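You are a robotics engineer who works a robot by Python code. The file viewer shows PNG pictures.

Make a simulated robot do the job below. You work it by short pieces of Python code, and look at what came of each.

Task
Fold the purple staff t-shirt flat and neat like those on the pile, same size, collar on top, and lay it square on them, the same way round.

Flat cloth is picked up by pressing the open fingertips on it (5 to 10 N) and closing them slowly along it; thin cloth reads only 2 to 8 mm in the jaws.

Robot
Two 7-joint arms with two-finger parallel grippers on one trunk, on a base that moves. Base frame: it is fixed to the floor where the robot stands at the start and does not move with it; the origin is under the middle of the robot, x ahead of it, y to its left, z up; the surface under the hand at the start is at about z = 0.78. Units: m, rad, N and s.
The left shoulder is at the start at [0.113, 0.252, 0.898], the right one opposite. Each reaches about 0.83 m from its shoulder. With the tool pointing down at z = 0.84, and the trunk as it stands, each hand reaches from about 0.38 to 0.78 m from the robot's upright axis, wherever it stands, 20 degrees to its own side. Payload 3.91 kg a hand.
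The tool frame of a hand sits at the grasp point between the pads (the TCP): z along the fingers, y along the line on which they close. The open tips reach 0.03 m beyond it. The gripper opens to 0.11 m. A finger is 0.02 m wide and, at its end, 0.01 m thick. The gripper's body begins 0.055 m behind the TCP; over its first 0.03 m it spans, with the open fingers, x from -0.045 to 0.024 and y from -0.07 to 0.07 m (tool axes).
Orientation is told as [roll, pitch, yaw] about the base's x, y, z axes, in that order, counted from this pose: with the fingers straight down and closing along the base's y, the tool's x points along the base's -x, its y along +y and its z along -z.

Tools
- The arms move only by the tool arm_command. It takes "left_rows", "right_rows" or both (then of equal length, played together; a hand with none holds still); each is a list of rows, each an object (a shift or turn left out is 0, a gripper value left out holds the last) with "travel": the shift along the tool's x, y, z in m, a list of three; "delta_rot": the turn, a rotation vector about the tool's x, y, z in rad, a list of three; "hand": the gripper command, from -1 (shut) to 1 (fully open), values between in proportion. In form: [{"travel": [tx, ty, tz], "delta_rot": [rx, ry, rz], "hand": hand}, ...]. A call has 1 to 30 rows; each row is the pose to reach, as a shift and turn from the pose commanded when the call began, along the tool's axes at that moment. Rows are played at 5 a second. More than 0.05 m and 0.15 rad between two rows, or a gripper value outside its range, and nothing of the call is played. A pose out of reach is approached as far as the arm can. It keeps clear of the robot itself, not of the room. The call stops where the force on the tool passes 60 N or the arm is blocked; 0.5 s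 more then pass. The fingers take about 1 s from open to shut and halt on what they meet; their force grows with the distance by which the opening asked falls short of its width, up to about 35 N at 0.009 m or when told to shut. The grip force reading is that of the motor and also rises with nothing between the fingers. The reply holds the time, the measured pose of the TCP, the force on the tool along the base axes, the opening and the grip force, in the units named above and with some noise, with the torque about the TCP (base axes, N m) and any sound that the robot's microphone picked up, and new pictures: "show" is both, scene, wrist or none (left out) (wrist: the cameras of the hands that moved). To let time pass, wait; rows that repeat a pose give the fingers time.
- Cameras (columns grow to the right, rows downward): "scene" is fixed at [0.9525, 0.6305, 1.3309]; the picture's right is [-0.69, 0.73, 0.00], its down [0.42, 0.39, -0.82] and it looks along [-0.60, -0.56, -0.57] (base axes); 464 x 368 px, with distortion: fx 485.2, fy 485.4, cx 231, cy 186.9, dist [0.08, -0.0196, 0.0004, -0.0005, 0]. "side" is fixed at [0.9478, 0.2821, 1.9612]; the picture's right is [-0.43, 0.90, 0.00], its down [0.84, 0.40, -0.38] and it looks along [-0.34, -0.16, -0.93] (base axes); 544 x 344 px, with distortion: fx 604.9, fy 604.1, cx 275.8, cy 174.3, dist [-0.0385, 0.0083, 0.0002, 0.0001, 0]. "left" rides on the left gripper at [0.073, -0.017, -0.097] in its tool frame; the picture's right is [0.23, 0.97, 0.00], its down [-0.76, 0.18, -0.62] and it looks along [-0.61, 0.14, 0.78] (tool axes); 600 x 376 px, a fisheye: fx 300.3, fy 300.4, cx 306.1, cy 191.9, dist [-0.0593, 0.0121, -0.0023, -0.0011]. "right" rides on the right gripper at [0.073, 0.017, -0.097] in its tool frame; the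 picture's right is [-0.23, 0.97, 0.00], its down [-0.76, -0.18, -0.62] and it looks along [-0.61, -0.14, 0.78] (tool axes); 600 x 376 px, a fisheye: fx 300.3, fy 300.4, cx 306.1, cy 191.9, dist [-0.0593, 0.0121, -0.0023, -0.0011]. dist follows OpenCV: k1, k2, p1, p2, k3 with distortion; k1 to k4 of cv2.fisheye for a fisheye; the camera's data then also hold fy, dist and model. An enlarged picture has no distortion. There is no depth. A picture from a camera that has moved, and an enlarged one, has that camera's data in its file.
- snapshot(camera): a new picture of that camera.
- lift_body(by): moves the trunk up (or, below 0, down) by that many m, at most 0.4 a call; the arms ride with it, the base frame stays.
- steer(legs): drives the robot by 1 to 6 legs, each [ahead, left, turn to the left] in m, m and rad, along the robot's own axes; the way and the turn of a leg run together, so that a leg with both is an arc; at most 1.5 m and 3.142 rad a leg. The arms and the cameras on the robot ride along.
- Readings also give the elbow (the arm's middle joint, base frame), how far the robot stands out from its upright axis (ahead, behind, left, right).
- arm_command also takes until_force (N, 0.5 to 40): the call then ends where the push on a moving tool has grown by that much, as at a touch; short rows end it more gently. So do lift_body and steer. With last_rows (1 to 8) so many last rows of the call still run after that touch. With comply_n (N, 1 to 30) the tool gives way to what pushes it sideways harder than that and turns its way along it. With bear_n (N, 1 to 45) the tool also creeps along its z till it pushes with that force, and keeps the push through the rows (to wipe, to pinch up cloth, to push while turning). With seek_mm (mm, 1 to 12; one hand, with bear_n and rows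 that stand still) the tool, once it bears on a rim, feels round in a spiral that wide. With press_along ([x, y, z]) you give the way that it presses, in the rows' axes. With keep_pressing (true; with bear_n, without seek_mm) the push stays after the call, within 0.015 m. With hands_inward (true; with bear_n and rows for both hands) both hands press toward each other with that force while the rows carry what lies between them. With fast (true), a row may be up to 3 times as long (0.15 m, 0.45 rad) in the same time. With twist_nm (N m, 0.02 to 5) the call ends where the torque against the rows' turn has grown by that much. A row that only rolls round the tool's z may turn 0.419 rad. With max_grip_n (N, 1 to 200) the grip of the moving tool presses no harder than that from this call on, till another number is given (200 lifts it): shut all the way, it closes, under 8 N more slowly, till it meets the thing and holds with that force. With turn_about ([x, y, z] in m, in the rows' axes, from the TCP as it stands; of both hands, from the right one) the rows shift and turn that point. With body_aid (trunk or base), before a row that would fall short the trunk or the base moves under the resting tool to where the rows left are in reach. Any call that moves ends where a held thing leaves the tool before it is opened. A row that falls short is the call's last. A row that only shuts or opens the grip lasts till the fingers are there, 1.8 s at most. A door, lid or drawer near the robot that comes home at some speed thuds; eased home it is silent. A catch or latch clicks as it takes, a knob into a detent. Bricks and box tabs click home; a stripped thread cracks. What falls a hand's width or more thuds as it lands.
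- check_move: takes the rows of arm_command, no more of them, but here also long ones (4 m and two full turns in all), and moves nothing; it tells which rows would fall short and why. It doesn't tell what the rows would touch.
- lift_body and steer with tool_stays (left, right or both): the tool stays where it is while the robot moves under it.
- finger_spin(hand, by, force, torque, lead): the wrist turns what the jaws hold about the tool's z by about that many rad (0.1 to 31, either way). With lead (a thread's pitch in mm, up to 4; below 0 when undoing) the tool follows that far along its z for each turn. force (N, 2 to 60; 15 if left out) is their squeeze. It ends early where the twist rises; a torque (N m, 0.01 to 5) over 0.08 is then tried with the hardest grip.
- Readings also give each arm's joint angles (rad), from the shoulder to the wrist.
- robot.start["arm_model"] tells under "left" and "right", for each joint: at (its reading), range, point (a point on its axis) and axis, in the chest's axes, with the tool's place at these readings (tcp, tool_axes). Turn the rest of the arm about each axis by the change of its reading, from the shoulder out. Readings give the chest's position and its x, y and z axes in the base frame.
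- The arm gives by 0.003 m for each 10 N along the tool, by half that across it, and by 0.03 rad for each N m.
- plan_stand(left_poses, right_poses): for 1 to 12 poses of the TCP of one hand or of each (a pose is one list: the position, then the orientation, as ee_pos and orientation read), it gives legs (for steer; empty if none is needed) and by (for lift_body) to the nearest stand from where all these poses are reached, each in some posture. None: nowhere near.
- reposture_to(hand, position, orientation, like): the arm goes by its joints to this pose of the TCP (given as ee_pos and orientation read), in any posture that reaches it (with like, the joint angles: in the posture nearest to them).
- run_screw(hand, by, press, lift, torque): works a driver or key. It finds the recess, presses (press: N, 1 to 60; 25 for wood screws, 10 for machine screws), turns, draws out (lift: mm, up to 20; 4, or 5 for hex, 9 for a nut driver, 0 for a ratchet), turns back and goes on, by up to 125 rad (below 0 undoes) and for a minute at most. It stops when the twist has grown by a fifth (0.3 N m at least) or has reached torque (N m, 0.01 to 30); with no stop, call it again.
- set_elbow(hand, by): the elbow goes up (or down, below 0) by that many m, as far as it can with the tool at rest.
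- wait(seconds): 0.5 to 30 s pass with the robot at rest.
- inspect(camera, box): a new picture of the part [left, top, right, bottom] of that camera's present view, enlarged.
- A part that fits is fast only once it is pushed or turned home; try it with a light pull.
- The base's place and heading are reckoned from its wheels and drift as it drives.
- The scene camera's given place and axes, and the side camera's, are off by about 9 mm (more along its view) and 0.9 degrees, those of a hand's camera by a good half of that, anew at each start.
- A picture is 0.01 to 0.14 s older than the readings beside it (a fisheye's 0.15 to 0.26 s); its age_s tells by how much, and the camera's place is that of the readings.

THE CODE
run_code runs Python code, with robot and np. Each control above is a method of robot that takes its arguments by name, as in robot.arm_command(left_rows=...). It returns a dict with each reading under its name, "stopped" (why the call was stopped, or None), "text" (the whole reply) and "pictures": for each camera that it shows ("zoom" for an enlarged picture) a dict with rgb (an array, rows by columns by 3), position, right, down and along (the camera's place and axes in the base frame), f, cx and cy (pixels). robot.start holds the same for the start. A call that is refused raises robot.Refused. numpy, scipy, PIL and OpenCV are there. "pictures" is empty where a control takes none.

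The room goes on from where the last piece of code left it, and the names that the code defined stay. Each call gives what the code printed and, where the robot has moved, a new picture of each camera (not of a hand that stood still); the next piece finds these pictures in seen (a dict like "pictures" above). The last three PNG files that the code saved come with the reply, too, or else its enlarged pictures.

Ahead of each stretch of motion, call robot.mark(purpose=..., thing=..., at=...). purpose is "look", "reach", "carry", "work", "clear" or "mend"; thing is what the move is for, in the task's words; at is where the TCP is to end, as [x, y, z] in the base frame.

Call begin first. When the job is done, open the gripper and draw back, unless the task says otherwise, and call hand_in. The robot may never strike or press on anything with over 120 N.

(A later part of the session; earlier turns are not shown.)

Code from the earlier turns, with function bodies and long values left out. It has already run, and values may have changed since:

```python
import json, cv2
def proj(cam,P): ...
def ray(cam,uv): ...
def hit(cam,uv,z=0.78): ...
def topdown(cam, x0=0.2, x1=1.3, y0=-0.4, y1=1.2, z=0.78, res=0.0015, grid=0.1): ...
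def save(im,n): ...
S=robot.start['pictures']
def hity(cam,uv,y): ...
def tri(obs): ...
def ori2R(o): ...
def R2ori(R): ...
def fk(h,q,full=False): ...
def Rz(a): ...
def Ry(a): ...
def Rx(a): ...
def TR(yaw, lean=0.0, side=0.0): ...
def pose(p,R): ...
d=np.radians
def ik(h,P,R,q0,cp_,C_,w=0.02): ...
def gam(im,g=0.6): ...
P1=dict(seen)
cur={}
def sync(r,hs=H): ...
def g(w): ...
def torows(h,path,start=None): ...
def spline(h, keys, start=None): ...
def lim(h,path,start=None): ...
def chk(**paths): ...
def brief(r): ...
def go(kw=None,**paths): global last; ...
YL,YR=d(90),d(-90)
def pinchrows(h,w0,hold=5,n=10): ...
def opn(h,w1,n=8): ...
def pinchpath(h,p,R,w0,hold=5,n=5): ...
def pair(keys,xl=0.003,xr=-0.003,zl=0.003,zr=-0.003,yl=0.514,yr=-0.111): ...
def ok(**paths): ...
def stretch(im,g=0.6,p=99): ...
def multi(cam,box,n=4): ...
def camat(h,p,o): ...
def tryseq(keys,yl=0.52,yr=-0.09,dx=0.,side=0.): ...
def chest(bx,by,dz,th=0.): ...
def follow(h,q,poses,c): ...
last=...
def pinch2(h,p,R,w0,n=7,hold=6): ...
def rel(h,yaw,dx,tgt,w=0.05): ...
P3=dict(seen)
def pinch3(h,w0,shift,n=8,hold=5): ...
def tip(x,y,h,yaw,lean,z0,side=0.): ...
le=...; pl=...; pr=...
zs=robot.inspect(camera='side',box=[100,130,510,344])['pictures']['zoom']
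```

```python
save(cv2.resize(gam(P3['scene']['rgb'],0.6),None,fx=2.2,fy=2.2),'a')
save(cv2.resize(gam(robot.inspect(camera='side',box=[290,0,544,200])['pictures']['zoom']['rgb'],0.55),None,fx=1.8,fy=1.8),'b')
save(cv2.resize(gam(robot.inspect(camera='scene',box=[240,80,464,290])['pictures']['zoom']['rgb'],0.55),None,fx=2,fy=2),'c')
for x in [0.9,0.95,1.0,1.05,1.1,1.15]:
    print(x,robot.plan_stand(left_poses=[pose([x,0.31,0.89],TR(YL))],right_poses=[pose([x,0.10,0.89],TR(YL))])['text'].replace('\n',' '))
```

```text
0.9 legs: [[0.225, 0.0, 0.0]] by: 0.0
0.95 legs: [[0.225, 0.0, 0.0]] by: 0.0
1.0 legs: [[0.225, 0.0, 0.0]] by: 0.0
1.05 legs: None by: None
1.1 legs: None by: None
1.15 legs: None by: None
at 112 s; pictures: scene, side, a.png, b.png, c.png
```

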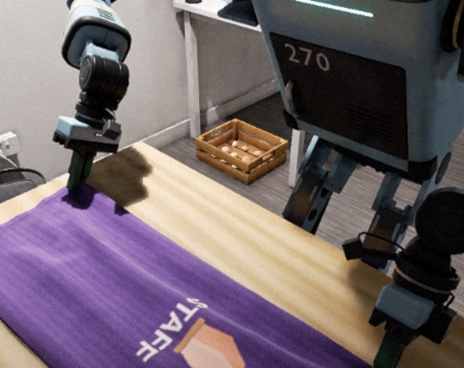

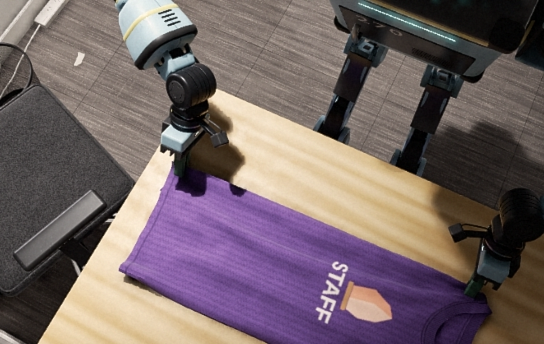

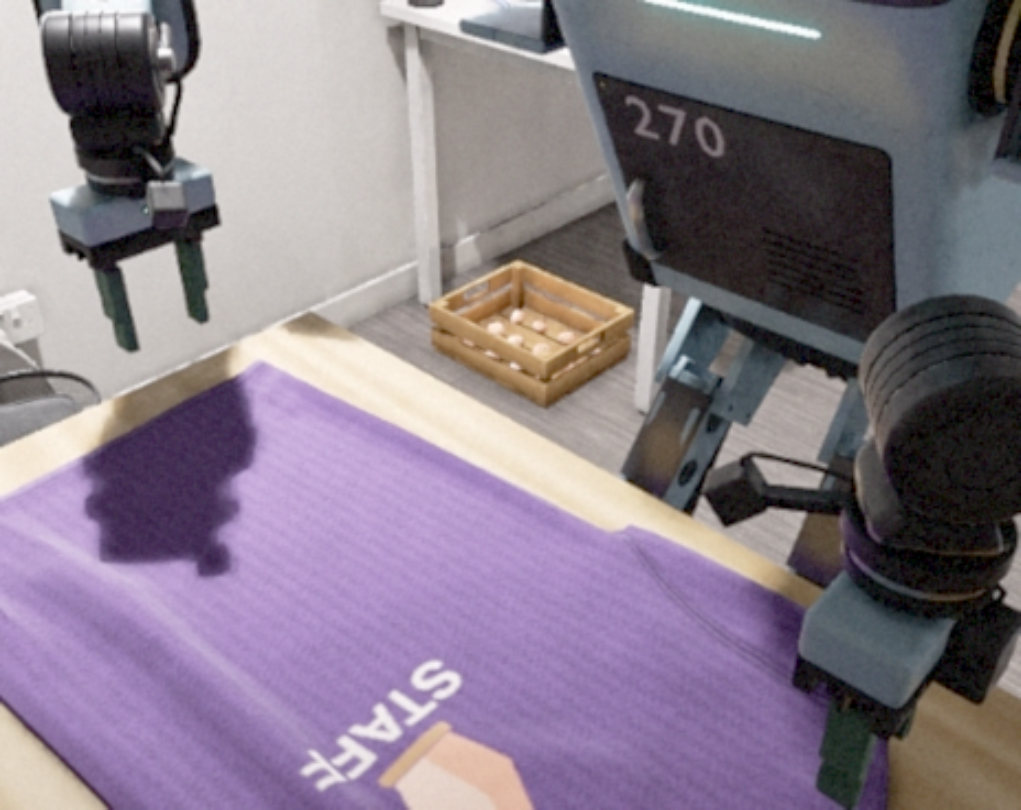

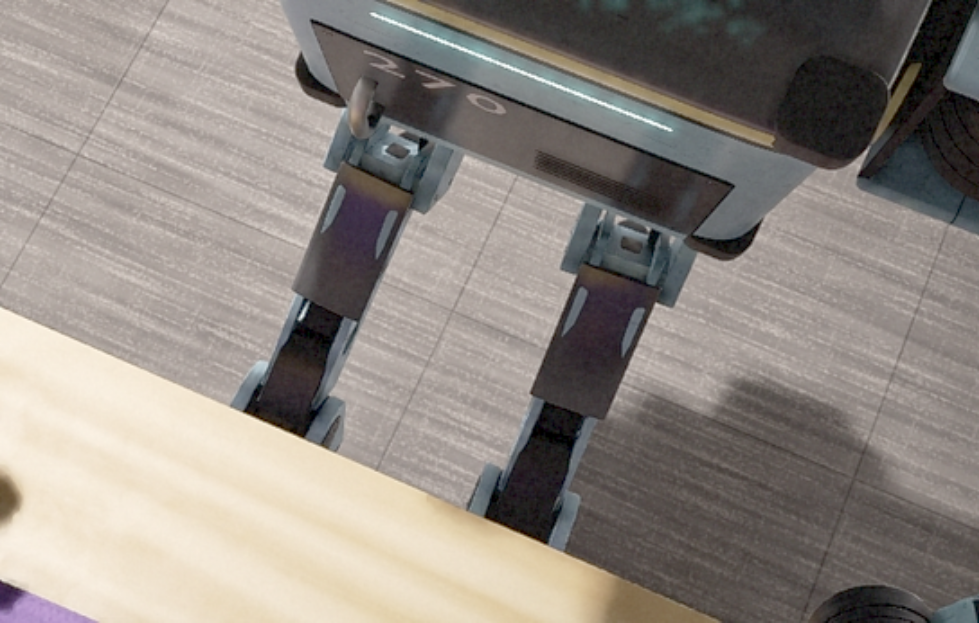

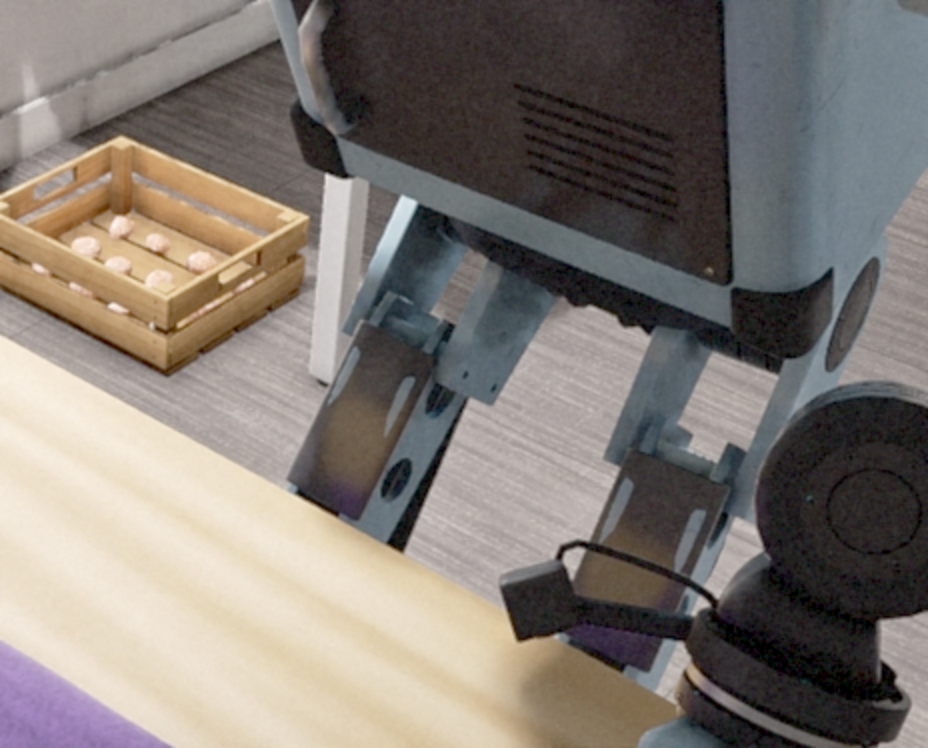

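```python
sc,sd=seen['scene'],seen['side']
def S_(x,y): return [290+x/1.8/544*254 if False else 290+x*254/979, 200/2+(y-623/2)*254/979*0+0]
# plain-picture pixels
for n,a,b in [('belly panel corner L',[405,153],[468,62]),('panel top L',[404,68],[478,47]),('thigh R top',[323,174],[364,50]),('thigh R low',[293,220],[350,80]),('thigh L top',[392,209],[438,83]),('panel top R',[271,33],[338,2])]:
    print(n,tri([(sc,a),(sd,b)]))
print(hity(sc,[[323,174],[293,220]],0.206-0.1),hity(sc,[[392,209],[375,252]],0.206+0.1),hity(sc,[[350,148],[322,22]],0.206))
print(hity(sd,[[410,165]],0.306),hity(sd,[[331,133]],0.106))
def chest(bx,by,dz,th=0.):
    pit=d(np.interp(dz,[0,0.12,0.24,0.35],[41.3,34.6,26.7,18])); off=np.array([np.interp(dz,[0,0.12,0.24,0.35],[0.0974,0.068,0.0443,0.025]),0.002,np.interp(dz,[0,0.12,0.24,0.35],[0.9116,1.033,1.146,1.25])])
    return np.array([bx,by,0])+Rz(th)@off, Rz(th)@Ry(pit)
qL=np.array(last['left_joint angles']);qR=np.array(last['right_joint angles'])
for bx,by,dz,th in [(0.138,0.206,0.24,0),(0.22,0.206,0.24,0),(0.22,0.15,0.24,0),(0.2,0.3,0.24,-30),(0.22,0.4,0.24,-30),(0.22,0.45,0.24,-45),(0.2,0.25,0.24,-20)]:
    c=chest(bx,by,dz,d(th));print(bx,by,dz,th)
    for yaw in [0,180]:
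        print('  L',yaw,follow('left',qL,[(e[0],e[1]) for e in spline('left',[(3,[0.805,0.205,0.82],TR(d(yaw*0.999)))])]+[([0.805,0.205,1.2],TR(d(yaw)))],c))
    for yaw in [0,-180]:
        print('  R',yaw,follow('right',qR,[(e[0],e[1]) for e in spline('right',[(3,[0.595,0.205,0.82],TR(d(yaw*0.999)))])]+[([0.595,0.205,1.2],TR(d(yaw)))],c))
```

```text
belly panel corner L (array([0.15004303, 0.33536289, 0.86565551]), [0.014530422027099362, 0.014530422027099553])
panel top L (array([0.24700767, 0.33456139, 1.05507401]), [0.008521562330484164, 0.008521562330484036])
thigh R top (array([0.07818355, 0.11026768, 0.67689471]), [0.0005241405502535272, 0.0005241405502535745])
thigh R low (array([0.11906051, 0.08546236, 0.55324584]), [0.020205188547386257, 0.020205188547386347])
thigh L top (array([0.09756254, 0.30673437, 0.68590785]), [0.004305312227238402, 0.0043053122272384845])
panel top R (array([0.26020457, 0.07638185, 1.05426037]), [0.0021957824976988915, 0.0021957824976988624])
[[0.07007542 0.106      0.67128028]
 [0.18094579 0.106      0.59081687]] [[0.10611209 0.306      0.68877674]
 [0.14487952 0.306      0.58998237]] [[0.14526798 0.206      0.81720058]
 [0.30121316 0.206      1.1070234 ]]
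[[0.60621584 0.306      1.25932716]] [[0.23706962 0.106      0.49152687]]
0.138 0.206 0.24 0
  L 0 (['0.000/0.00', '0.000/0.00', '0.014/0.06', '0.033/0.15'], array([ 2.42, -0.28, -1.29,  0.19, -1.68,  1.81, -2.64]))
  L 180 (['0.000/0.00', '0.000/0.00', '0.014/0.06', '0.033/0.15'], array([ 2.4 , -0.29, -1.04,  0.19, -1.94,  1.83,  0.49]))
  R 0 (['0.000/0.00', '0.000/0.00', '0.000/0.00', '0.000/0.00'], array([ 2.46,  0.16, -1.37,  1.39, -1.18,  1.9 , -1.81]))
  R -180 (['0.000/0.00', '0.000/0.00', '0.000/0.00', '0.000/0.00'], array([ 2.39,  0.14, -1.25,  1.39, -1.27,  1.98,  1.37]))
0.22 0.206 0.24 0
  L 0 (['0.000/0.00', '0.000/0.00', '0.000/0.00', '0.000/0.00'], array([ 2.45, -0.17, -1.44,  0.51, -1.41,  1.95, -2.4 ]))
  L 180 (['0.000/0.00', '0.000/0.00', '0.000/0.00', '0.000/0.00'], array([ 2.43, -0.17, -1.35,  0.51, -1.5 ,  1.98,  0.74]))
  R 0 (['0.000/0.00', '0.000/0.00', '0.000/0.00', '0.000/0.00'], array([ 2.46,  0.21, -1.27,  1.68, -1.09,  1.88, -1.53]))
  R -180 (['0.000/0.00', '0.000/0.00', '0.000/0.00', '0.000/0.00'], array([ 2.37,  0.17, -1.16,  1.68, -1.16,  1.98,  1.66]))
0.22 0.15 0.24 0
  L 0 (['0.000/0.00', '0.000/0.00', '0.000/0.00', '0.000/0.00'], array([ 2.45,  0.05, -1.47,  0.79, -1.35,  1.94, -2.34]))
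  L 180 (['0.000/0.00', '0.000/0.00', '0.000/0.00', '0.000/0.00'], array([ 2.41,  0.04, -1.38,  0.79, -1.44,  1.98,  0.81]))
  R 0 (['0.000/0.00', '0.000/0.00', '0.000/0.00', '0.000/0.00'], array([ 2.43,  0.03, -1.23,  1.52, -1.17,  1.92, -1.51]))
  R -180 (['0.000/0.00', '0.000/0.00', '0.000/0.00', '0.000/0.00'], array([ 2.38,  0.01, -1.16,  1.52, -1.22,  1.98,  1.66]))
0.2 0.3 0.24 -30
  L 0 (['0.013/0.04', '0.000/0.00', '0.000/0.00', '0.000/0.00'], array([ 2.5 ,  0.49, -1.58,  1.15, -1.27,  1.93, -1.91]))
  L 180 (['0.005/0.02', '0.000/0.00', '0.000/0.00', '0.000/0.00'], array([ 2.45,  0.49, -1.47,  1.15, -1.34,  1.98,  1.25]))
  R 0 (['0.000/0.00', '0.000/0.00', '0.000/0.00', '0.000/0.00'], array([ 2.48, -0.15, -1.29,  1.26, -1.19,  1.88, -2.13]))
  R -180 (['0.000/0.00', '0.000/0.00', '0.000/0.00', '0.000/0.00'], array([ 2.4 , -0.18, -1.17,  1.26, -1.31,  1.98,  1.05]))
0.22 0.4 0.24 -30
  L 0 (['0.000/0.00', '0.000/0.00', '0.000/0.00', '0.000/0.00'], array([ 2.42,  0.17, -1.42,  0.81, -1.43,  1.98, -1.92]))
  L 180 (['0.000/0.00', '0.000/0.00', '0.000/0.00', '0.000/0.00'], array([ 2.42,  0.17, -1.42,  0.81, -1.43,  1.98,  1.22]))
  R 0 (['0.000/0.00', '0.000/0.00', '0.000/0.00', '0.000/0.00'], array([ 2.49,  0.14, -1.36,  1.47, -1.13,  1.86, -2.22]))
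  R -180 (['0.000/0.00', '0.000/0.00', '0.000/0.00', '0.000/0.00'], array([ 2.38,  0.1 , -1.21,  1.47, -1.24,  1.98,  0.97]))
0.22 0.45 0.24 -45
  L 0 (['0.012/0.04', '0.000/0.00', '0.000/0.00', '0.000/0.00'], array([ 2.47,  0.48, -1.53,  1.06, -1.34,  1.96, -1.73]))
  L 180 (['0.000/0.00', '0.000/0.00', '0.000/0.00', '0.000/0.00'], array([ 2.45,  0.48, -1.5 ,  1.06, -1.37,  1.98,  1.42]))
  R 0 (['0.000/0.00', '0.000/0.00', '0.000/0.00', '0.000/0.00'], array([ 2.45, -0.11, -1.3 ,  1.16, -1.26,  1.92, -2.54]))
  R -180 (['0.000/0.00', '0.000/0.00', '0.000/0.00', '0.000/0.00'], array([ 2.4 , -0.13, -1.22,  1.16, -1.34,  1.98,  0.62]))
0.2 0.25 0.24 -20
  L 0 (['0.000/0.00', '0.000/0.00', '0.000/0.00', '0.000/0.00'], array([ 2.44,  0.34, -1.46,  1.03, -1.36,  1.97, -2.04]))
  L 180 (['0.000/0.00', '0.000/0.00', '0.000/0.00', '0.000/0.00'], array([ 2.42,  0.34, -1.44,  1.03, -1.37,  1.98,  1.11]))
  R 0 (['0.000/0.00', '0.000/0.00', '0.000/0.00', '0.000/0.00'], array([ 2.48, -0.08, -1.29,  1.36, -1.17,  1.88, -1.93]))
  R -180 (['0.000/0.00', '0.000/0.00', '0.000/0.00', '0.000/0.00'], array([ 2.39, -0.11, -1.17,  1.36, -1.28,  1.98,  1.25]))
at 112 s; pictures: none, as the robot has not moved
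```

```python
save(gam(topdown(S['left'],-0.6,1.0,0.0,2.4,z=0.0,res=0.0028,grid=0.2),0.6),'a')
save(gam(topdown(P1['left'],-0.6,1.0,0.0,2.4,z=0.0,res=0.0028,grid=0.2),0.6),'b')
save(gam(topdown(P3['left'],-0.6,1.0,0.0,2.4,z=0.0,res=0.0028,grid=0.2),0.6),'c')
print(tri([(S['left'],[441,56]),(P1['left'],[396,18])]))
```

```text
(array([ 0.3500128 ,  0.92548947, -0.00702559]), [0.005728621277096816, 0.0057286212770968105])
at 112 s; pictures: a.png, b.png, c.png
```

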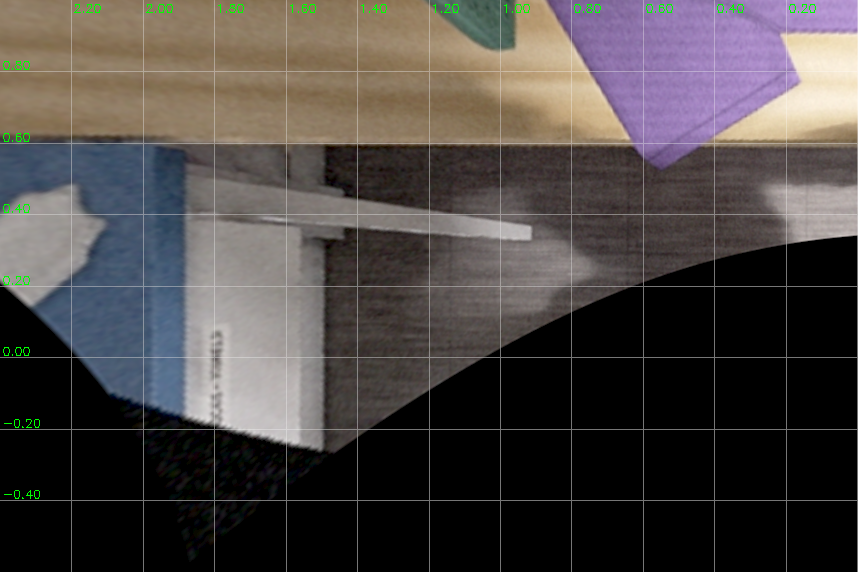

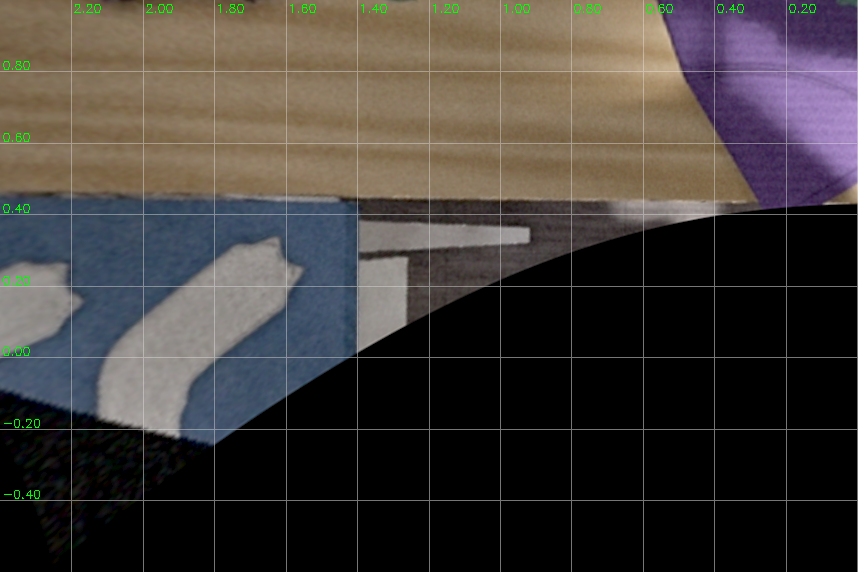

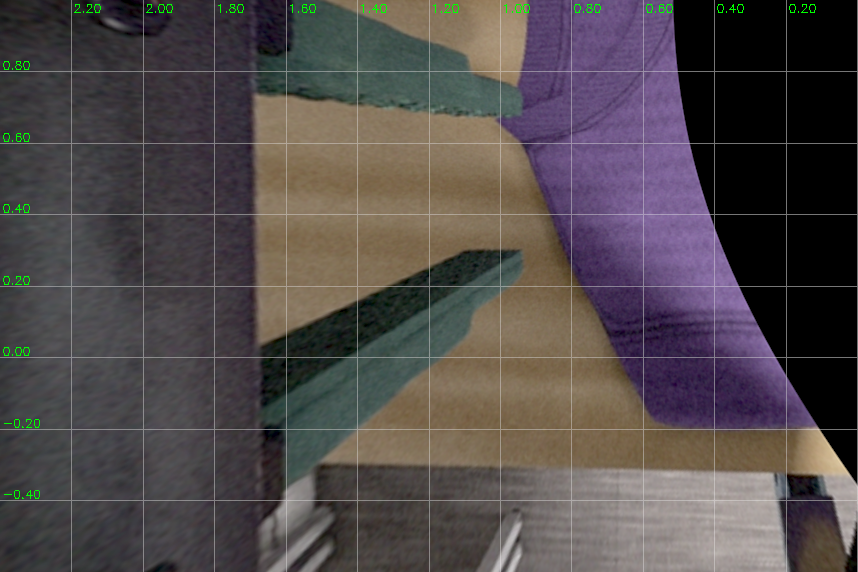

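```python
def ps(L,R): return robot.plan_stand(left_poses=L,right_poses=R)['text'].replace('\n',' ')
for x,l in [(0.62,0),(0.75,0),(0.85,0),(0.926,-30),(0.926,-15),(0.926,0)]:
    print(x,l,ps([pose([x,1.171,0.905],TR(YL,d(l)))],[pose([x,0.961,0.905],TR(YL,d(l)))]))
for y in [0.8,0.9,1.0,1.1,1.2,1.3]:
    print('L only',y,robot.plan_stand(left_poses=[pose([0.926,y,0.905],TR(YL))])['text'].replace('\n',' '),'| R only',robot.plan_stand(right_poses=[pose([0.8,y-0.2,0.905],TR(YL))])['text'].replace('\n',' '))
save(cv2.resize(gam(P1['left']['rgb'][0:200,380:600],0.55),None,fx=4,fy=4,interpolation=cv2.INTER_CUBIC),'a')
save(cv2.resize(gam(P3['left']['rgb'][100:376,400:600],0.55),None,fx=3.5,fy=3.5,interpolation=cv2.INTER_CUBIC),'b')
```

```text
0.62 0 legs: [[0.0, 0.45, 0.0], [0.0, 0.0, 0.524]] by: -0.1
0.75 0 legs: [[0.225, 0.375, 0.0], [0.0, 0.0, 0.524]] by: 0.0
0.85 0 legs: None by: None
0.926 -30 legs: None by: None
0.926 -15 legs: None by: None
0.926 0 legs: None by: None
L only 0.8 legs: [[0.225, 0.225, 0.0]] by: 0.0 | R only legs: [[0.225, 0.3, 0.0]] by: 0.0
L only 0.9 legs: [[0.225, 0.225, 0.0], [0.0, 0.0, -0.262]] by: 0.0 | R only legs: [[0.225, 0.375, 0.0], [0.0, 0.0, 0.262]] by: 0.0
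L only 1.0 legs: [[0.225, 0.3, 0.0], [0.0, 0.0, -0.262]] by: 0.0 | R only legs: [[0.225, 0.375, 0.0], [0.0, 0.0, 0.524]] by: 0.0
L only 1.1 legs: [[0.225, 0.375, 0.0], [0.0, 0.0, -0.524]] by: 0.0 | R only legs: [[0.15, 0.375, 0.0], [0.0, 0.0, 1.047]] by: 0.0
L only 1.2 legs: [[0.225, 0.375, 0.0], [0.0, 0.0, -0.262]] by: 0.0 | R only legs: [[0.0, 0.45, 0.0], [0.0, 0.0, 1.571]] by: 0.0
L only 1.3 legs: None by: None | R only legs: [[0.0, 0.45, 0.0], [0.0, 0.0, 1.571]] by: -0.1
at 112 s; pictures: scene, side, a.png, b.png
```

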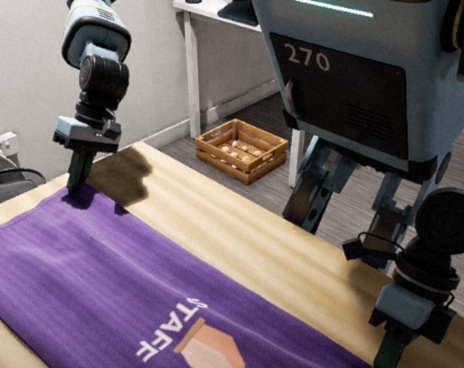

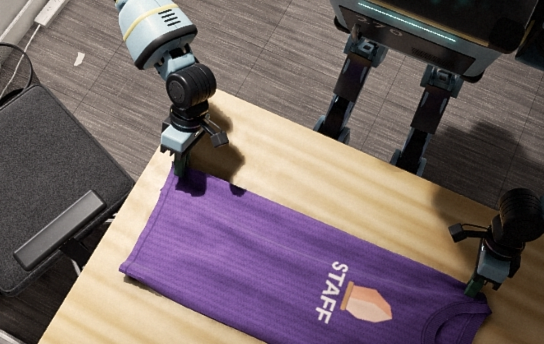

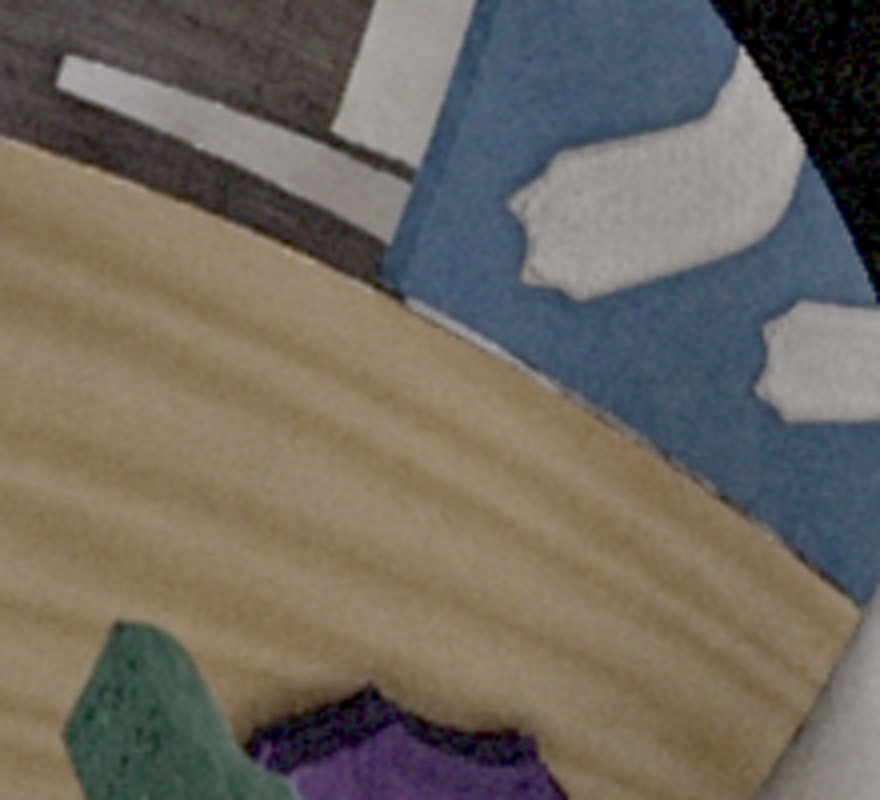

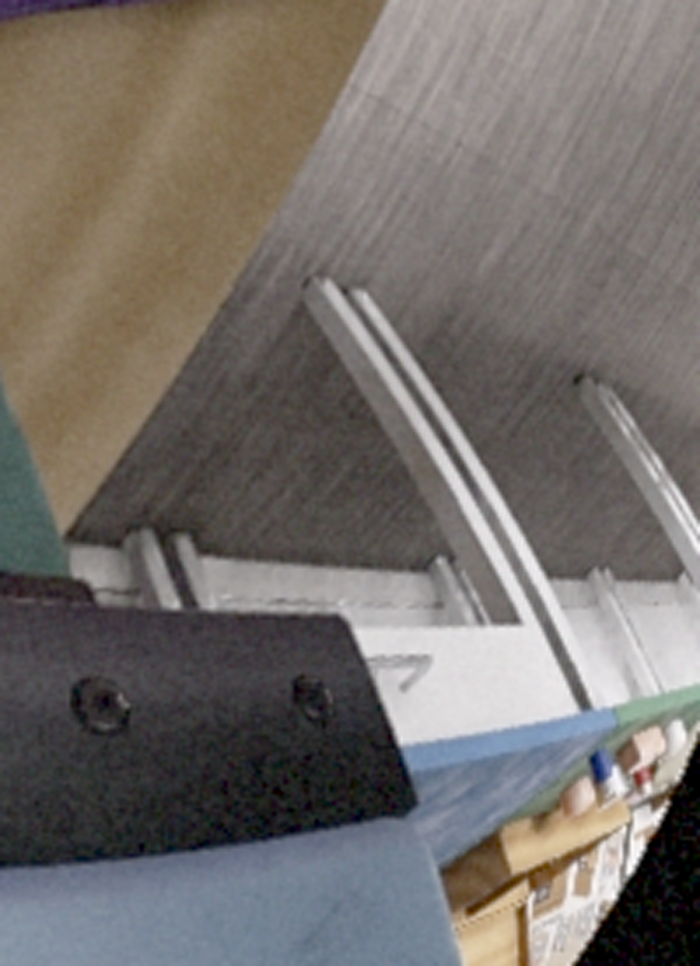

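```python
def rel2(h,yaw,pull):
    p=cur[h][0];R=cur[h][1]
    return spline(h,[(2,p+[-pull,0,0],R,0),(3,p+[-pull,0,0.002],R,0.010),(5,p+[-pull-0.001,0,0.006],R,0.022),(8,p+[-pull-0.028,0,0.022],R,0.022),(14,p+[-0.03,0,0.13],TR(yaw,d(-8)),0.05)])
pp=dict(left=rel2('left',YL,0.007),right=rel2('right',YR,0.007));ok(**pp)
robot.mark(purpose='clear',thing='purple staff t-shirt',at=[float(v) for v in pp['left'][-1][0]])
r=go(**pp)
```

```text
{'left': (0.025, 0.058), 'right': (0.025, 0.058)} every row is in reach
t 115.8 stopped None
left [0.53, 0.5149, 0.9516] [-0.138, -0.003, 1.572] F [0.0, 0.2, 0.1] w 0.0496 g 0.0 q [2.075, 1.265, -1.609, 2.328, -1.686, 1.499, -0.501] el [0.328, 0.768, 1.142]
right [0.5551, -0.111, 0.9457] [0.14, 0.002, -1.57] F [0.1, 0.1, -0.5] w 0.0501 g 0.1 q [2.079, 1.25, -1.635, 2.232, -1.689, 1.464, -0.583] el [0.333, -0.3511, 1.1421]
["left joints allow a turn about the tool's z of: [2.443, -3.491]", "right joints allow a turn about the tool's z of: [3.491, -2.269]", 'robot x, y, heading: [0.1379, 0.206, 0.003]', 'chest position: [0.1819, 0.2078, 1.1472]']
at 116 s; pictures: scene, right, left, side
```

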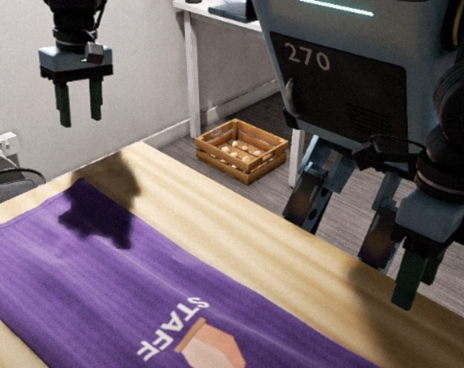

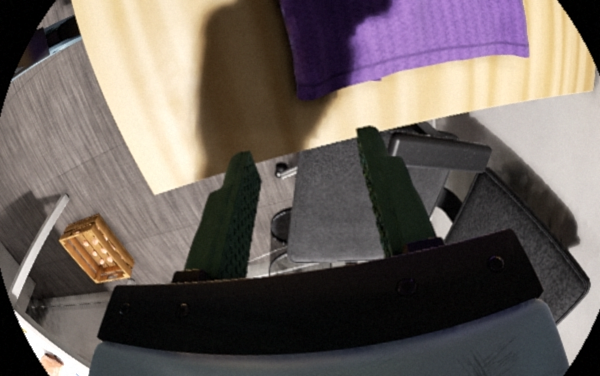

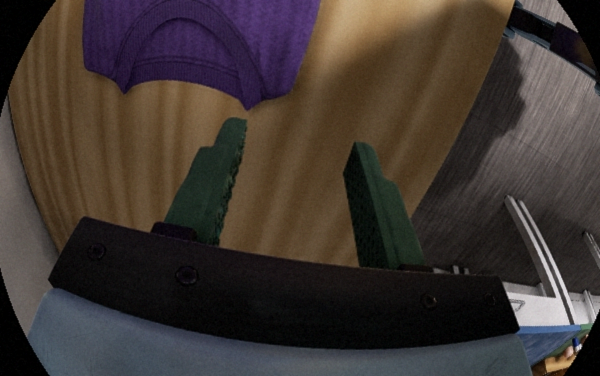

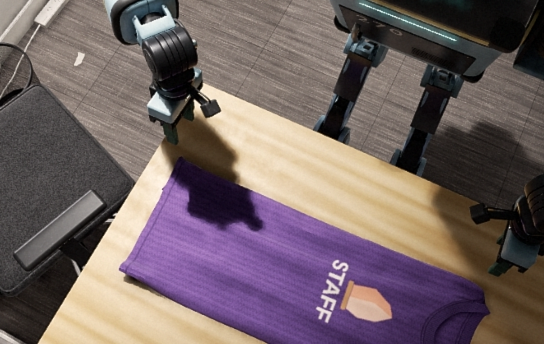

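```python
P4=dict(seen)
save(gam(topdown(seen['side'],0.48,0.92,-0.2,0.62,z=0.790,res=0.0008,grid=0.05),0.8),'c')
save(np.hstack([gam(topdown(seen['left'],0.48,0.92,0.4,0.65,z=0.795,res=0.0006,grid=0.05),0.6),gam(topdown(seen['right'],0.48,0.92,-0.2,0.05,z=0.788,res=0.0006,grid=0.05),0.7)]),'a')
qL=np.array(last['left_joint angles']);qR=np.array(last['right_joint angles'])
c=chest(0.22,0.40,0.24,d(-30))
o,qL1=follow('left',qL,[([0.74+0.065*s,0.45-0.245*s,0.95-0.13*s],TR(d(60+120*s))) for s in np.linspace(0,1,6)]+[([0.805,0.205,z],TR(d(180))) for z in [1.0,1.15,1.25]],c);print(o,qL1)
o,qR1=follow('right',qR,[([0.42+0.175*s,-0.1+0.305*s,0.95-0.13*s],TR(d(-120-60*s))) for s in np.linspace(0,1,6)]+[([0.595,0.205,z],TR(d(180))) for z in [1.0,1.15,1.25]],c);print(o,qR1)
for bx,by,th,dz in [(0.35,0.68,20,0.24),(0.34,0.66,20,0.24),(0.34,0.66,25,0.24),(0.34,0.66,15,0.24),(0.32,0.66,20,0.24),(0.32,0.66,20,0.18)]:
    c=chest(bx,by,dz,d(th));print(bx,by,th,dz)
    for h,y,q in [('left',1.171,qL1),('right',0.961,qR1)]:
        ks=[(0.62,0.36,-10),(0.75,0.2,-15),(0.926,0.02,-10),(0.926,0.02,-20),(0.926,0.02,-30),(0.965,0.035,-40)]
        print('  ',h,follow(h,q,[tip(x,y,hh,YR,l,0.884) for x,hh,l in ks],c))
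```

```text
['0.000/0.00', '0.000/0.00', '0.000/0.00', '0.000/0.00', '0.000/0.00', '0.000/0.00', '0.000/0.00', '0.000/0.00', '0.000/0.00'] [ 2.59  0.03 -1.74  0.51 -1.16  1.98  1.04]
['0.000/0.00', '0.000/0.00', '0.000/0.00', '0.000/0.00', '0.000/0.00', '0.000/0.00', '0.000/0.00', '0.000/0.00', '0.000/0.00'] [ 2.54  0.09 -1.29  1.32 -1.12  1.98  0.88]
0.35 0.68 20 0.24
   left (['0.000/0.00', '0.000/0.00', '0.000/0.00', '0.000/0.00', '0.000/0.00', '0.000/0.00'], array([ 2.03,  0.65, -1.82,  1.22, -1.71,  0.66,  1.91]))
   right (['0.000/0.00', '0.000/0.00', '0.000/0.00', '0.000/0.00', '0.000/0.00', '0.000/0.00'], array([ 2.08, -0.22, -1.96,  0.92, -2.02,  1.27,  0.1 ]))
0.34 0.66 20 0.24
   left (['0.000/0.00', '0.000/0.00', '0.000/0.00', '0.000/0.00', '0.000/0.00', '0.000/0.00'], array([ 2.  ,  0.63, -1.78,  1.11, -1.62,  0.66,  1.77]))
   right (['0.005/0.02', '0.000/0.00', '0.009/0.04', '0.000/0.00', '0.000/0.00', '0.000/0.00'], array([ 1.98, -0.31, -1.83,  0.7 , -2.13,  1.28, -0.04]))
0.34 0.66 25 0.24
   left (['0.000/0.00', '0.000/0.00', '0.005/0.02', '0.000/0.00', '0.000/0.00', '0.000/0.00'], array([ 1.99,  0.45, -1.77,  0.94, -1.52,  0.67,  1.65]))
   right (['0.000/0.00', '0.000/0.00', '0.000/0.00', '0.000/0.00', '0.000/0.00', '0.000/0.00'], array([ 2.07, -0.16, -1.96,  0.91, -2.02,  1.28,  0.11]))
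0.34 0.66 15 0.24
   left (['0.005/0.03', '0.000/0.00', '0.000/0.00', '0.000/0.00', '0.000/0.00', '0.000/0.00'], array([ 2.05,  0.79, -1.85,  1.25, -1.67,  0.64,  1.87]))
   right (['0.017/0.08', '0.001/0.01', '0.023/0.11', '0.015/0.07', '0.009/0.04', '0.011/0.05'], array([ 1.87, -0.37, -1.57,  0.67, -2.41,  1.29, -0.15]))
0.32 0.66 20 0.24
   left (['0.000/0.00', '0.000/0.00', '0.003/0.01', '0.000/0.00', '0.000/0.00', '0.000/0.00'], array([ 1.99,  0.55, -1.76,  0.97, -1.55,  0.67,  1.68]))
   right (['0.003/0.02', '0.000/0.00', '0.015/0.07', '0.004/0.02', '0.000/0.00', '0.000/0.00'], array([ 1.94, -0.35, -1.74,  0.54, -2.2 ,  1.24, -0.16]))
0.32 0.66 20 0.18
   left (['0.010/0.06', '0.000/0.00', '0.000/0.00', '0.000/0.00', '0.000/0.00', '0.000/0.00'], array([ 2.15,  0.61, -1.73,  1.1 , -1.59,  0.77,  1.75]))
   right (['0.012/0.05', '0.000/0.00', '0.009/0.04', '0.000/0.00', '0.000/0.00', '0.000/0.00'], array([ 2.17, -0.28, -1.82,  0.73, -2.04,  1.32, -0.09]))
at 116 s; pictures: c.png, a.png
```

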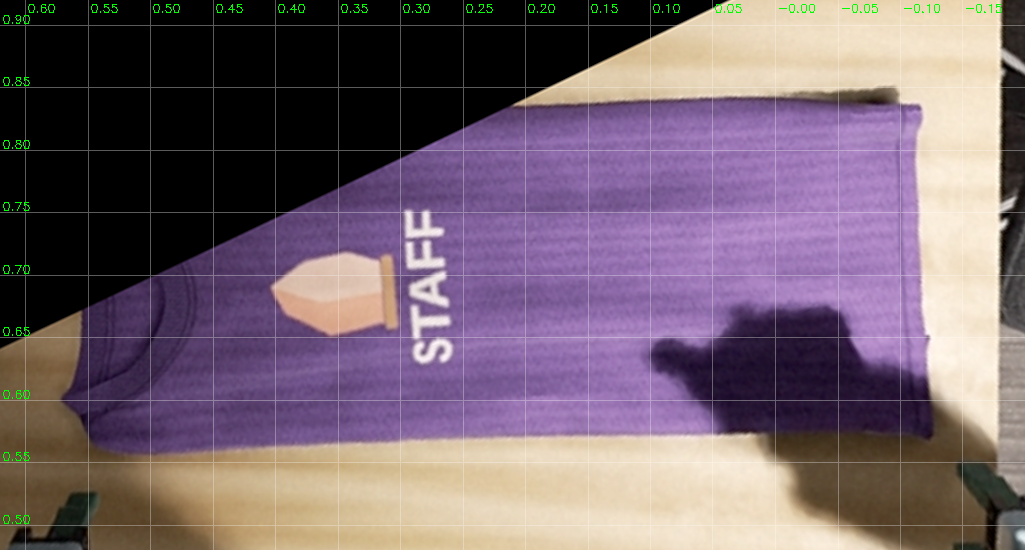

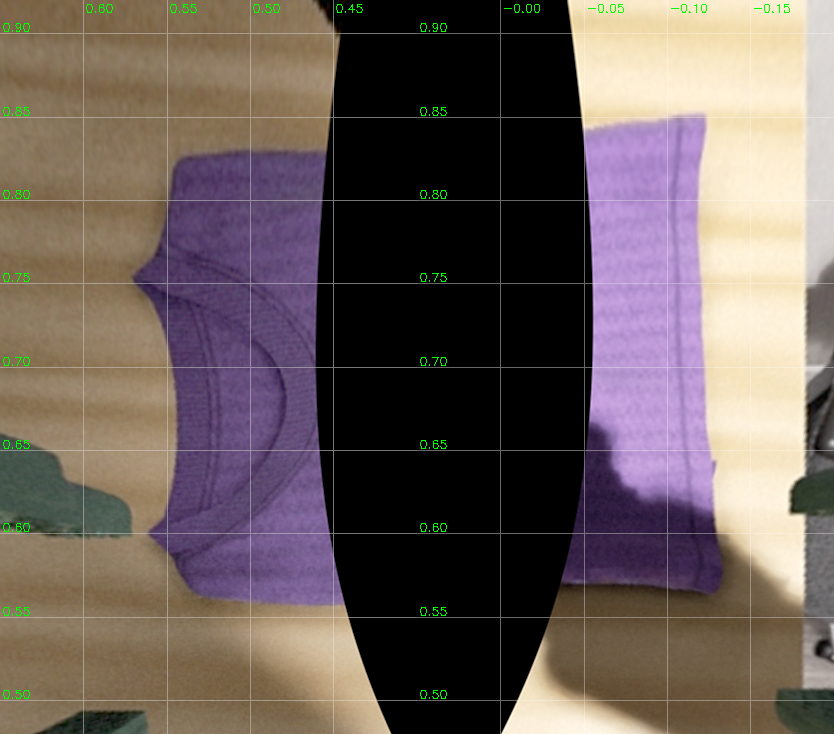

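```python
def leg(x,y,th):
    bx,by,b=last['robot x, y, heading'];dth=th-b
    v=Rz(-b-dth/2)[:2,:2]@np.array([x-bx,y-by])/np.sinc(dth/2/np.pi)
    return [float(v[0]),float(v[1]),float(dth)]
robot.mark(purpose='reach',thing='purple staff t-shirt (middle fold line)',at=[0.803,0.21,0.82])
l=leg(0.225,0.40,d(-30));print(l)
r=robot.steer(legs=[l]);last=r;sync(r);brief(r)
for l_ in [-10,-20,-30]:
    print(l_,ps([pose(*tip(0.926,1.171,0.02,YR,l_,0.884))],[pose(*tip(0.926,0.961,0.02,YR,l_,0.884))]))
```

```text
[0.034634907213120354, 0.21232645183581364, -0.5265987755982988]
t 118.6 stopped None
left [0.7182, 0.4665, 0.9513] [-0.138, -0.004, 1.047] F [0.0, 0.4, 0.2] w 0.0496 g 0.0 q [2.075, 1.264, -1.609, 2.33, -1.688, 1.499, -0.497] el [0.6711, 0.787, 1.142]
right [0.4254, -0.0872, 0.945] [0.14, 0.001, -2.096] F [0.0, 0.3, -0.2] w 0.0501 g 0.0 q [2.077, 1.25, -1.635, 2.232, -1.691, 1.463, -0.583] el [0.1129, -0.1831, 1.142]
['robot x, y, heading: [0.2208, 0.3975, -0.529]', 'chest position: [0.2632, 0.3765, 1.1472]']
-10 legs: None by: None
-20 legs: None by: None
-30 legs: None by: None
at 119 s; pictures: scene, right, left, side
```

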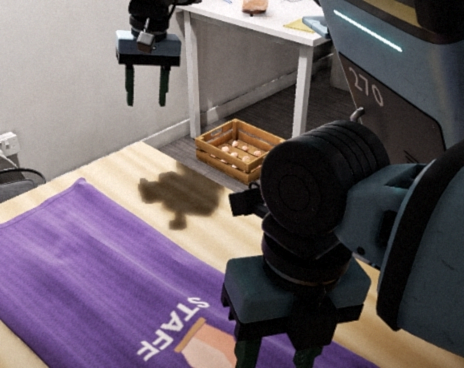

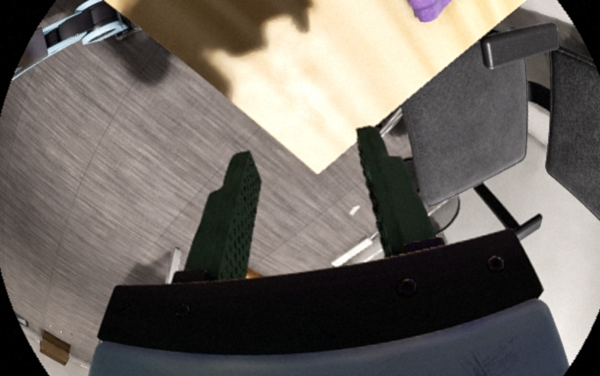

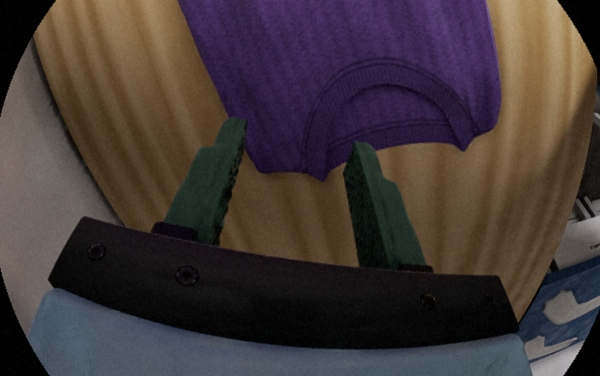

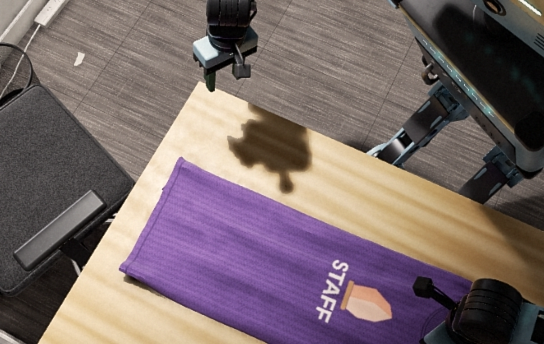

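```python
def standxy(t):
    if t['legs'] is None: return None
    bx,by,b=last['robot x, y, heading']
    for a,l,th in t['legs']:
        v=Rz(b+th/2)[:2,:2]@np.array([a,l])*np.sinc(th/2/np.pi);bx+=v[0];by+=v[1];b+=th
    return round(float(bx),3),round(float(by),3),round(float(np.degrees(b))),t['by']
for x,l_ in [(0.7,0),(0.75,0),(0.8,0),(0.83,0),(0.86,0),(0.88,-20),(0.9,-30),(0.926,-40),(0.926,-55)]:
    print(x,l_,standxy(robot.plan_stand(left_poses=[pose(*tip(x,1.171,0.02,YR,l_,0.884))],right_poses=[pose(*tip(x,0.961,0.02,YR,l_,0.884))])))
for P in [(0.95,1.2),(1.0,1.2),(1.05,1.15),(1.1,1.0),(0.9,1.3),(0.85,1.4),(0.7,1.45),(0.6,1.5),(0.4,1.5),(1.12,0.7),(1.15,0.5)]:
    print(P,standxy(robot.plan_stand(left_poses=[pose([P[0],P[1],0.905],TR(YL))])))
```

```text
0.7 0 (0.334, 0.592, 30, 0.0)
0.75 0 (0.334, 0.592, 30, 0.0)
0.8 0 None
0.83 0 None
0.86 0 None
0.88 -20 None
0.9 -30 None
0.926 -40 None
0.926 -55 None
(0.95, 1.2) (0.334, 0.592, -30, 0.0)
(1.0, 1.2) None
(1.05, 1.15) None
(1.1, 1.0) (0.334, 0.592, -45, 0.0)
(0.9, 1.3) None
(0.85, 1.4) None
(0.7, 1.45) None
(0.6, 1.5) None
(0.4, 1.5) None
(1.12, 0.7) (0.361, 0.489, -30, 0.0)
(1.15, 0.5) (0.323, 0.424, -45, 0.0)
at 119 s; pictures: scene, side
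```

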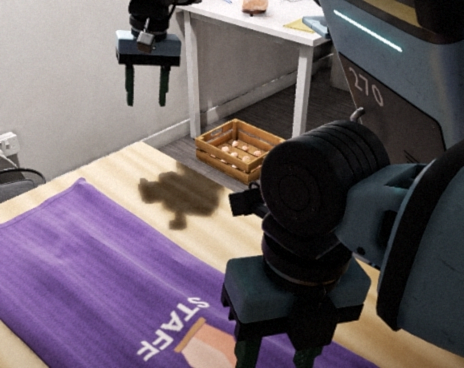

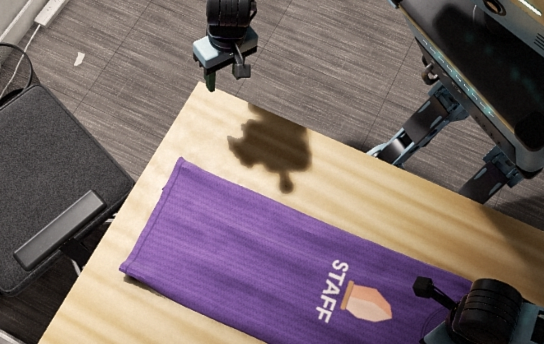

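```python
YM=d(181.4)
pl=spline('left',[(8,[0.78,0.33,0.93],TR(d(121)),0.075),(16,[0.806,0.21,0.875],TR(YM),0.075)])
pr=spline('right',[(8,[0.52,0.05,0.93],TR(d(-150)),0.075),(16,[0.597,0.205,0.875],TR(YM),0.075)])
ok(left=pl,right=pr)
robot.mark(purpose='reach',thing='purple staff t-shirt (middle fold line)',at=[0.806,0.21,0.82])
r=go(left=pl,right=pr)
```

```text
{'left': (0.02, 0.134), 'right': (0.024, 0.067)} every row is in reach
t 122.1 stopped None
left [0.8059, 0.2092, 0.8746] [0.0, -0.002, -3.112] F [0.1, 0.1, -0.1] w 0.0745 g 0.0 q [1.922, 0.372, -1.614, 1.248, -1.642, 1.457, 1.438] el [0.7271, 0.5051, 1.102]
right [0.5971, 0.2054, 0.8756] [-0.002, -0.002, -3.114] F [0.2, 0.1, -0.2] w 0.0753 g 0.1 q [1.915, 0.19, -1.663, 1.756, -1.705, 1.478, 1.021] el [0.42, -0.0449, 1.097]
["left joints allow a turn about the tool's z of: [4.363, -1.571]", "right joints allow a turn about the tool's z of: [1.92, -4.014]", 'robot x, y, heading: [0.2209, 0.3977, -0.529]', 'chest position: [0.2629, 0.3765, 1.1483]']
at 122 s; pictures: scene, right, left, side
```

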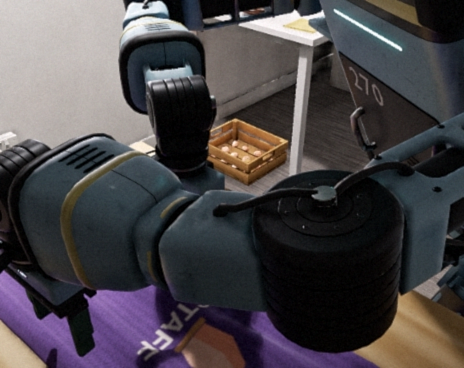

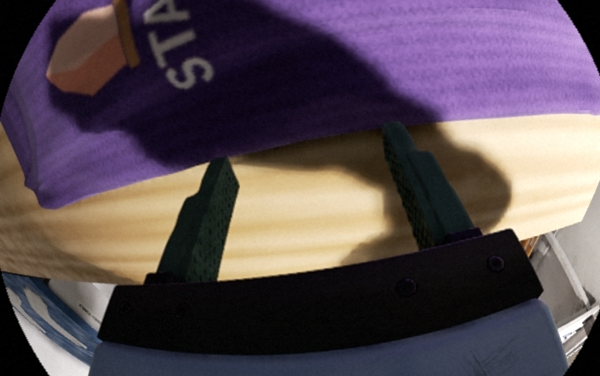

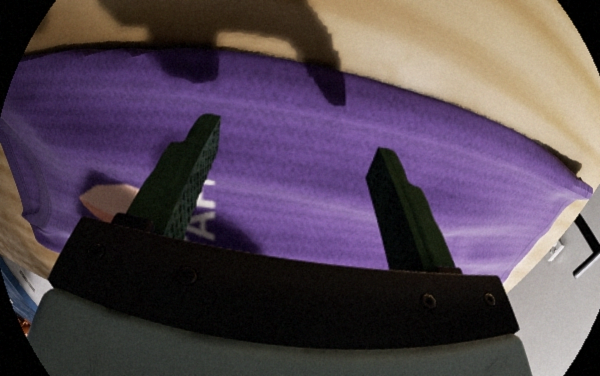

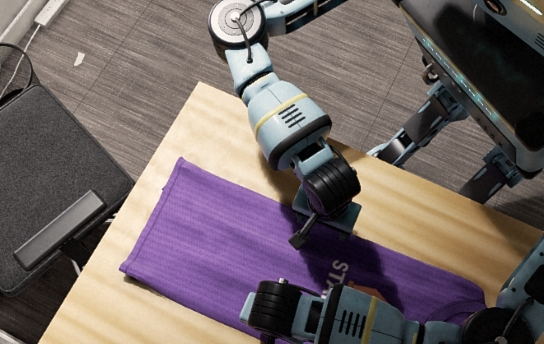

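```python
save(gam(topdown(seen['left'],0.6,0.9,-0.15,0.6,z=0.793,res=0.0007,grid=0.05),0.65),'a')
save(gam(topdown(seen['right'],0.5,0.8,-0.15,0.6,z=0.789,res=0.0007,grid=0.05),0.65),'b')
```

```text
at 122 s; pictures: a.png, b.png
```

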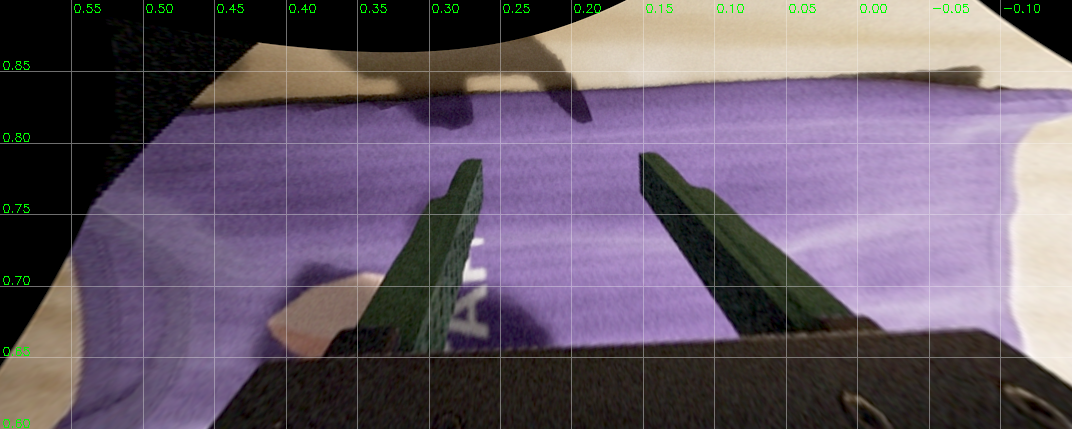

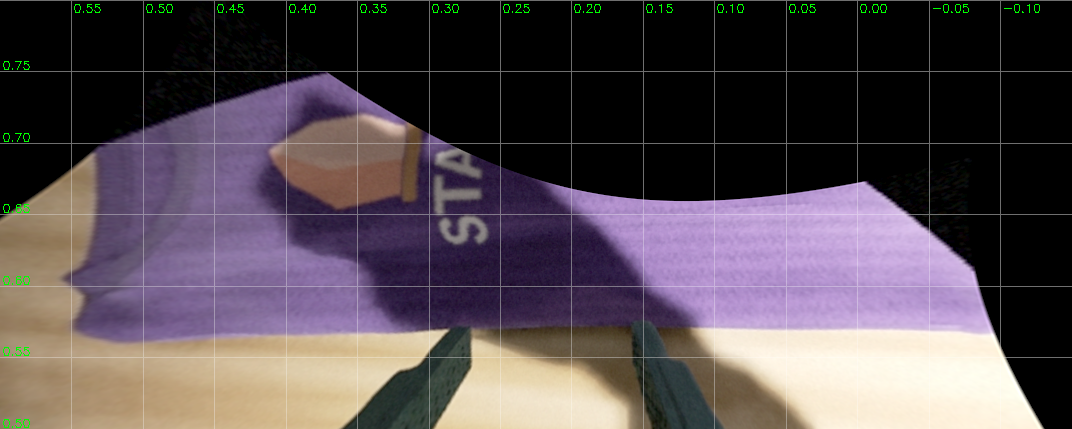

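```python
pl=spline('left',[(3,[0.807,0.212,0.829],TR(YM),0.075)]);pr=spline('right',[(3,[0.601,0.207,0.823],TR(YM),0.075)])
ok(left=pl,right=pr)
r=go(left=pl,right=pr)
robot.mark(purpose='work',thing='pinch up the purple staff t-shirt (middle fold line)',at=[0.807,0.212,0.819])
def pinch4(h,w0,n=10,hold=5):
    p,R=cur[h]
    return [(p,R,w0)]*hold+[(p+[0,0,-0.0001*(i+1)],R,w0*(1-(i+1)/n)) for i in range(n)]+[(p+[0,0,-0.0001*n],R,0.0)]*2
r=go(dict(bear_n=10),left=pinch4('left',0.075),right=pinch4('right',0.075))
save(gam(robot.inspect(camera='left',box=[170,0,430,230])['pictures']['zoom']['rgb'],0.6),'a')
save(gam(robot.inspect(camera='right',box=[170,0,430,260])['pictures']['zoom']['rgb'],0.5),'b')
```

```text
{'left': (0.015, 0.0), 'right': (0.017, 0.0)} every row is in reach
t 123.2 stopped None
left [0.8068, 0.2123, 0.8294] [0.002, 0.0, -3.116] F [0.2, 0.2, 0.2] w 0.0745 g 0.1 q [1.85, 0.361, -1.639, 1.206, -1.686, 1.386, 1.415] el [0.7231, 0.504, 1.079]
right [0.6008, 0.2072, 0.8235] [-0.002, 0.0, -3.121] F [0.2, -0.1, -0.2] w 0.0753 g 0.1 q [1.833, 0.168, -1.724, 1.689, -1.791, 1.412, 1.005] el [0.4189, -0.037, 1.0691]
["left joints allow a turn about the tool's z of: [4.363, -1.571]", "right joints allow a turn about the tool's z of: [2.269, -4.014]", 'robot x, y, heading: [0.2209, 0.3976, -0.529]', 'chest position: [0.2627, 0.3765, 1.1483]']
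t 133.2 stopped None
left [0.807, 0.2112, 0.8184] [0.002, -0.002, -3.116] F [-1.4, 0.4, 10.3] w 0.0084 g 6.6 q [1.831, 0.349, -1.641, 1.178, -1.693, 1.37, 1.401] el [0.721, 0.5002, 1.0721]
right [0.6006, 0.2078, 0.8103] [-0.002, 0.011, -3.117] F [1.5, 0.5, 7.9] w 0.0056 g 26.0 q [1.81, 0.166, -1.737, 1.676, -1.822, 1.389, 1.002] el [0.4181, -0.0351, 1.0599]
["left joints allow a turn about the tool's z of: [4.363, -1.571]", "right joints allow a turn about the tool's z of: [2.443, -4.014]", 'robot x, y, heading: [0.2208, 0.3976, -0.529]', 'chest position: [0.2615, 0.3768, 1.1486]']
at 134 s; pictures: scene, right, left, side, a.png, b.png
```

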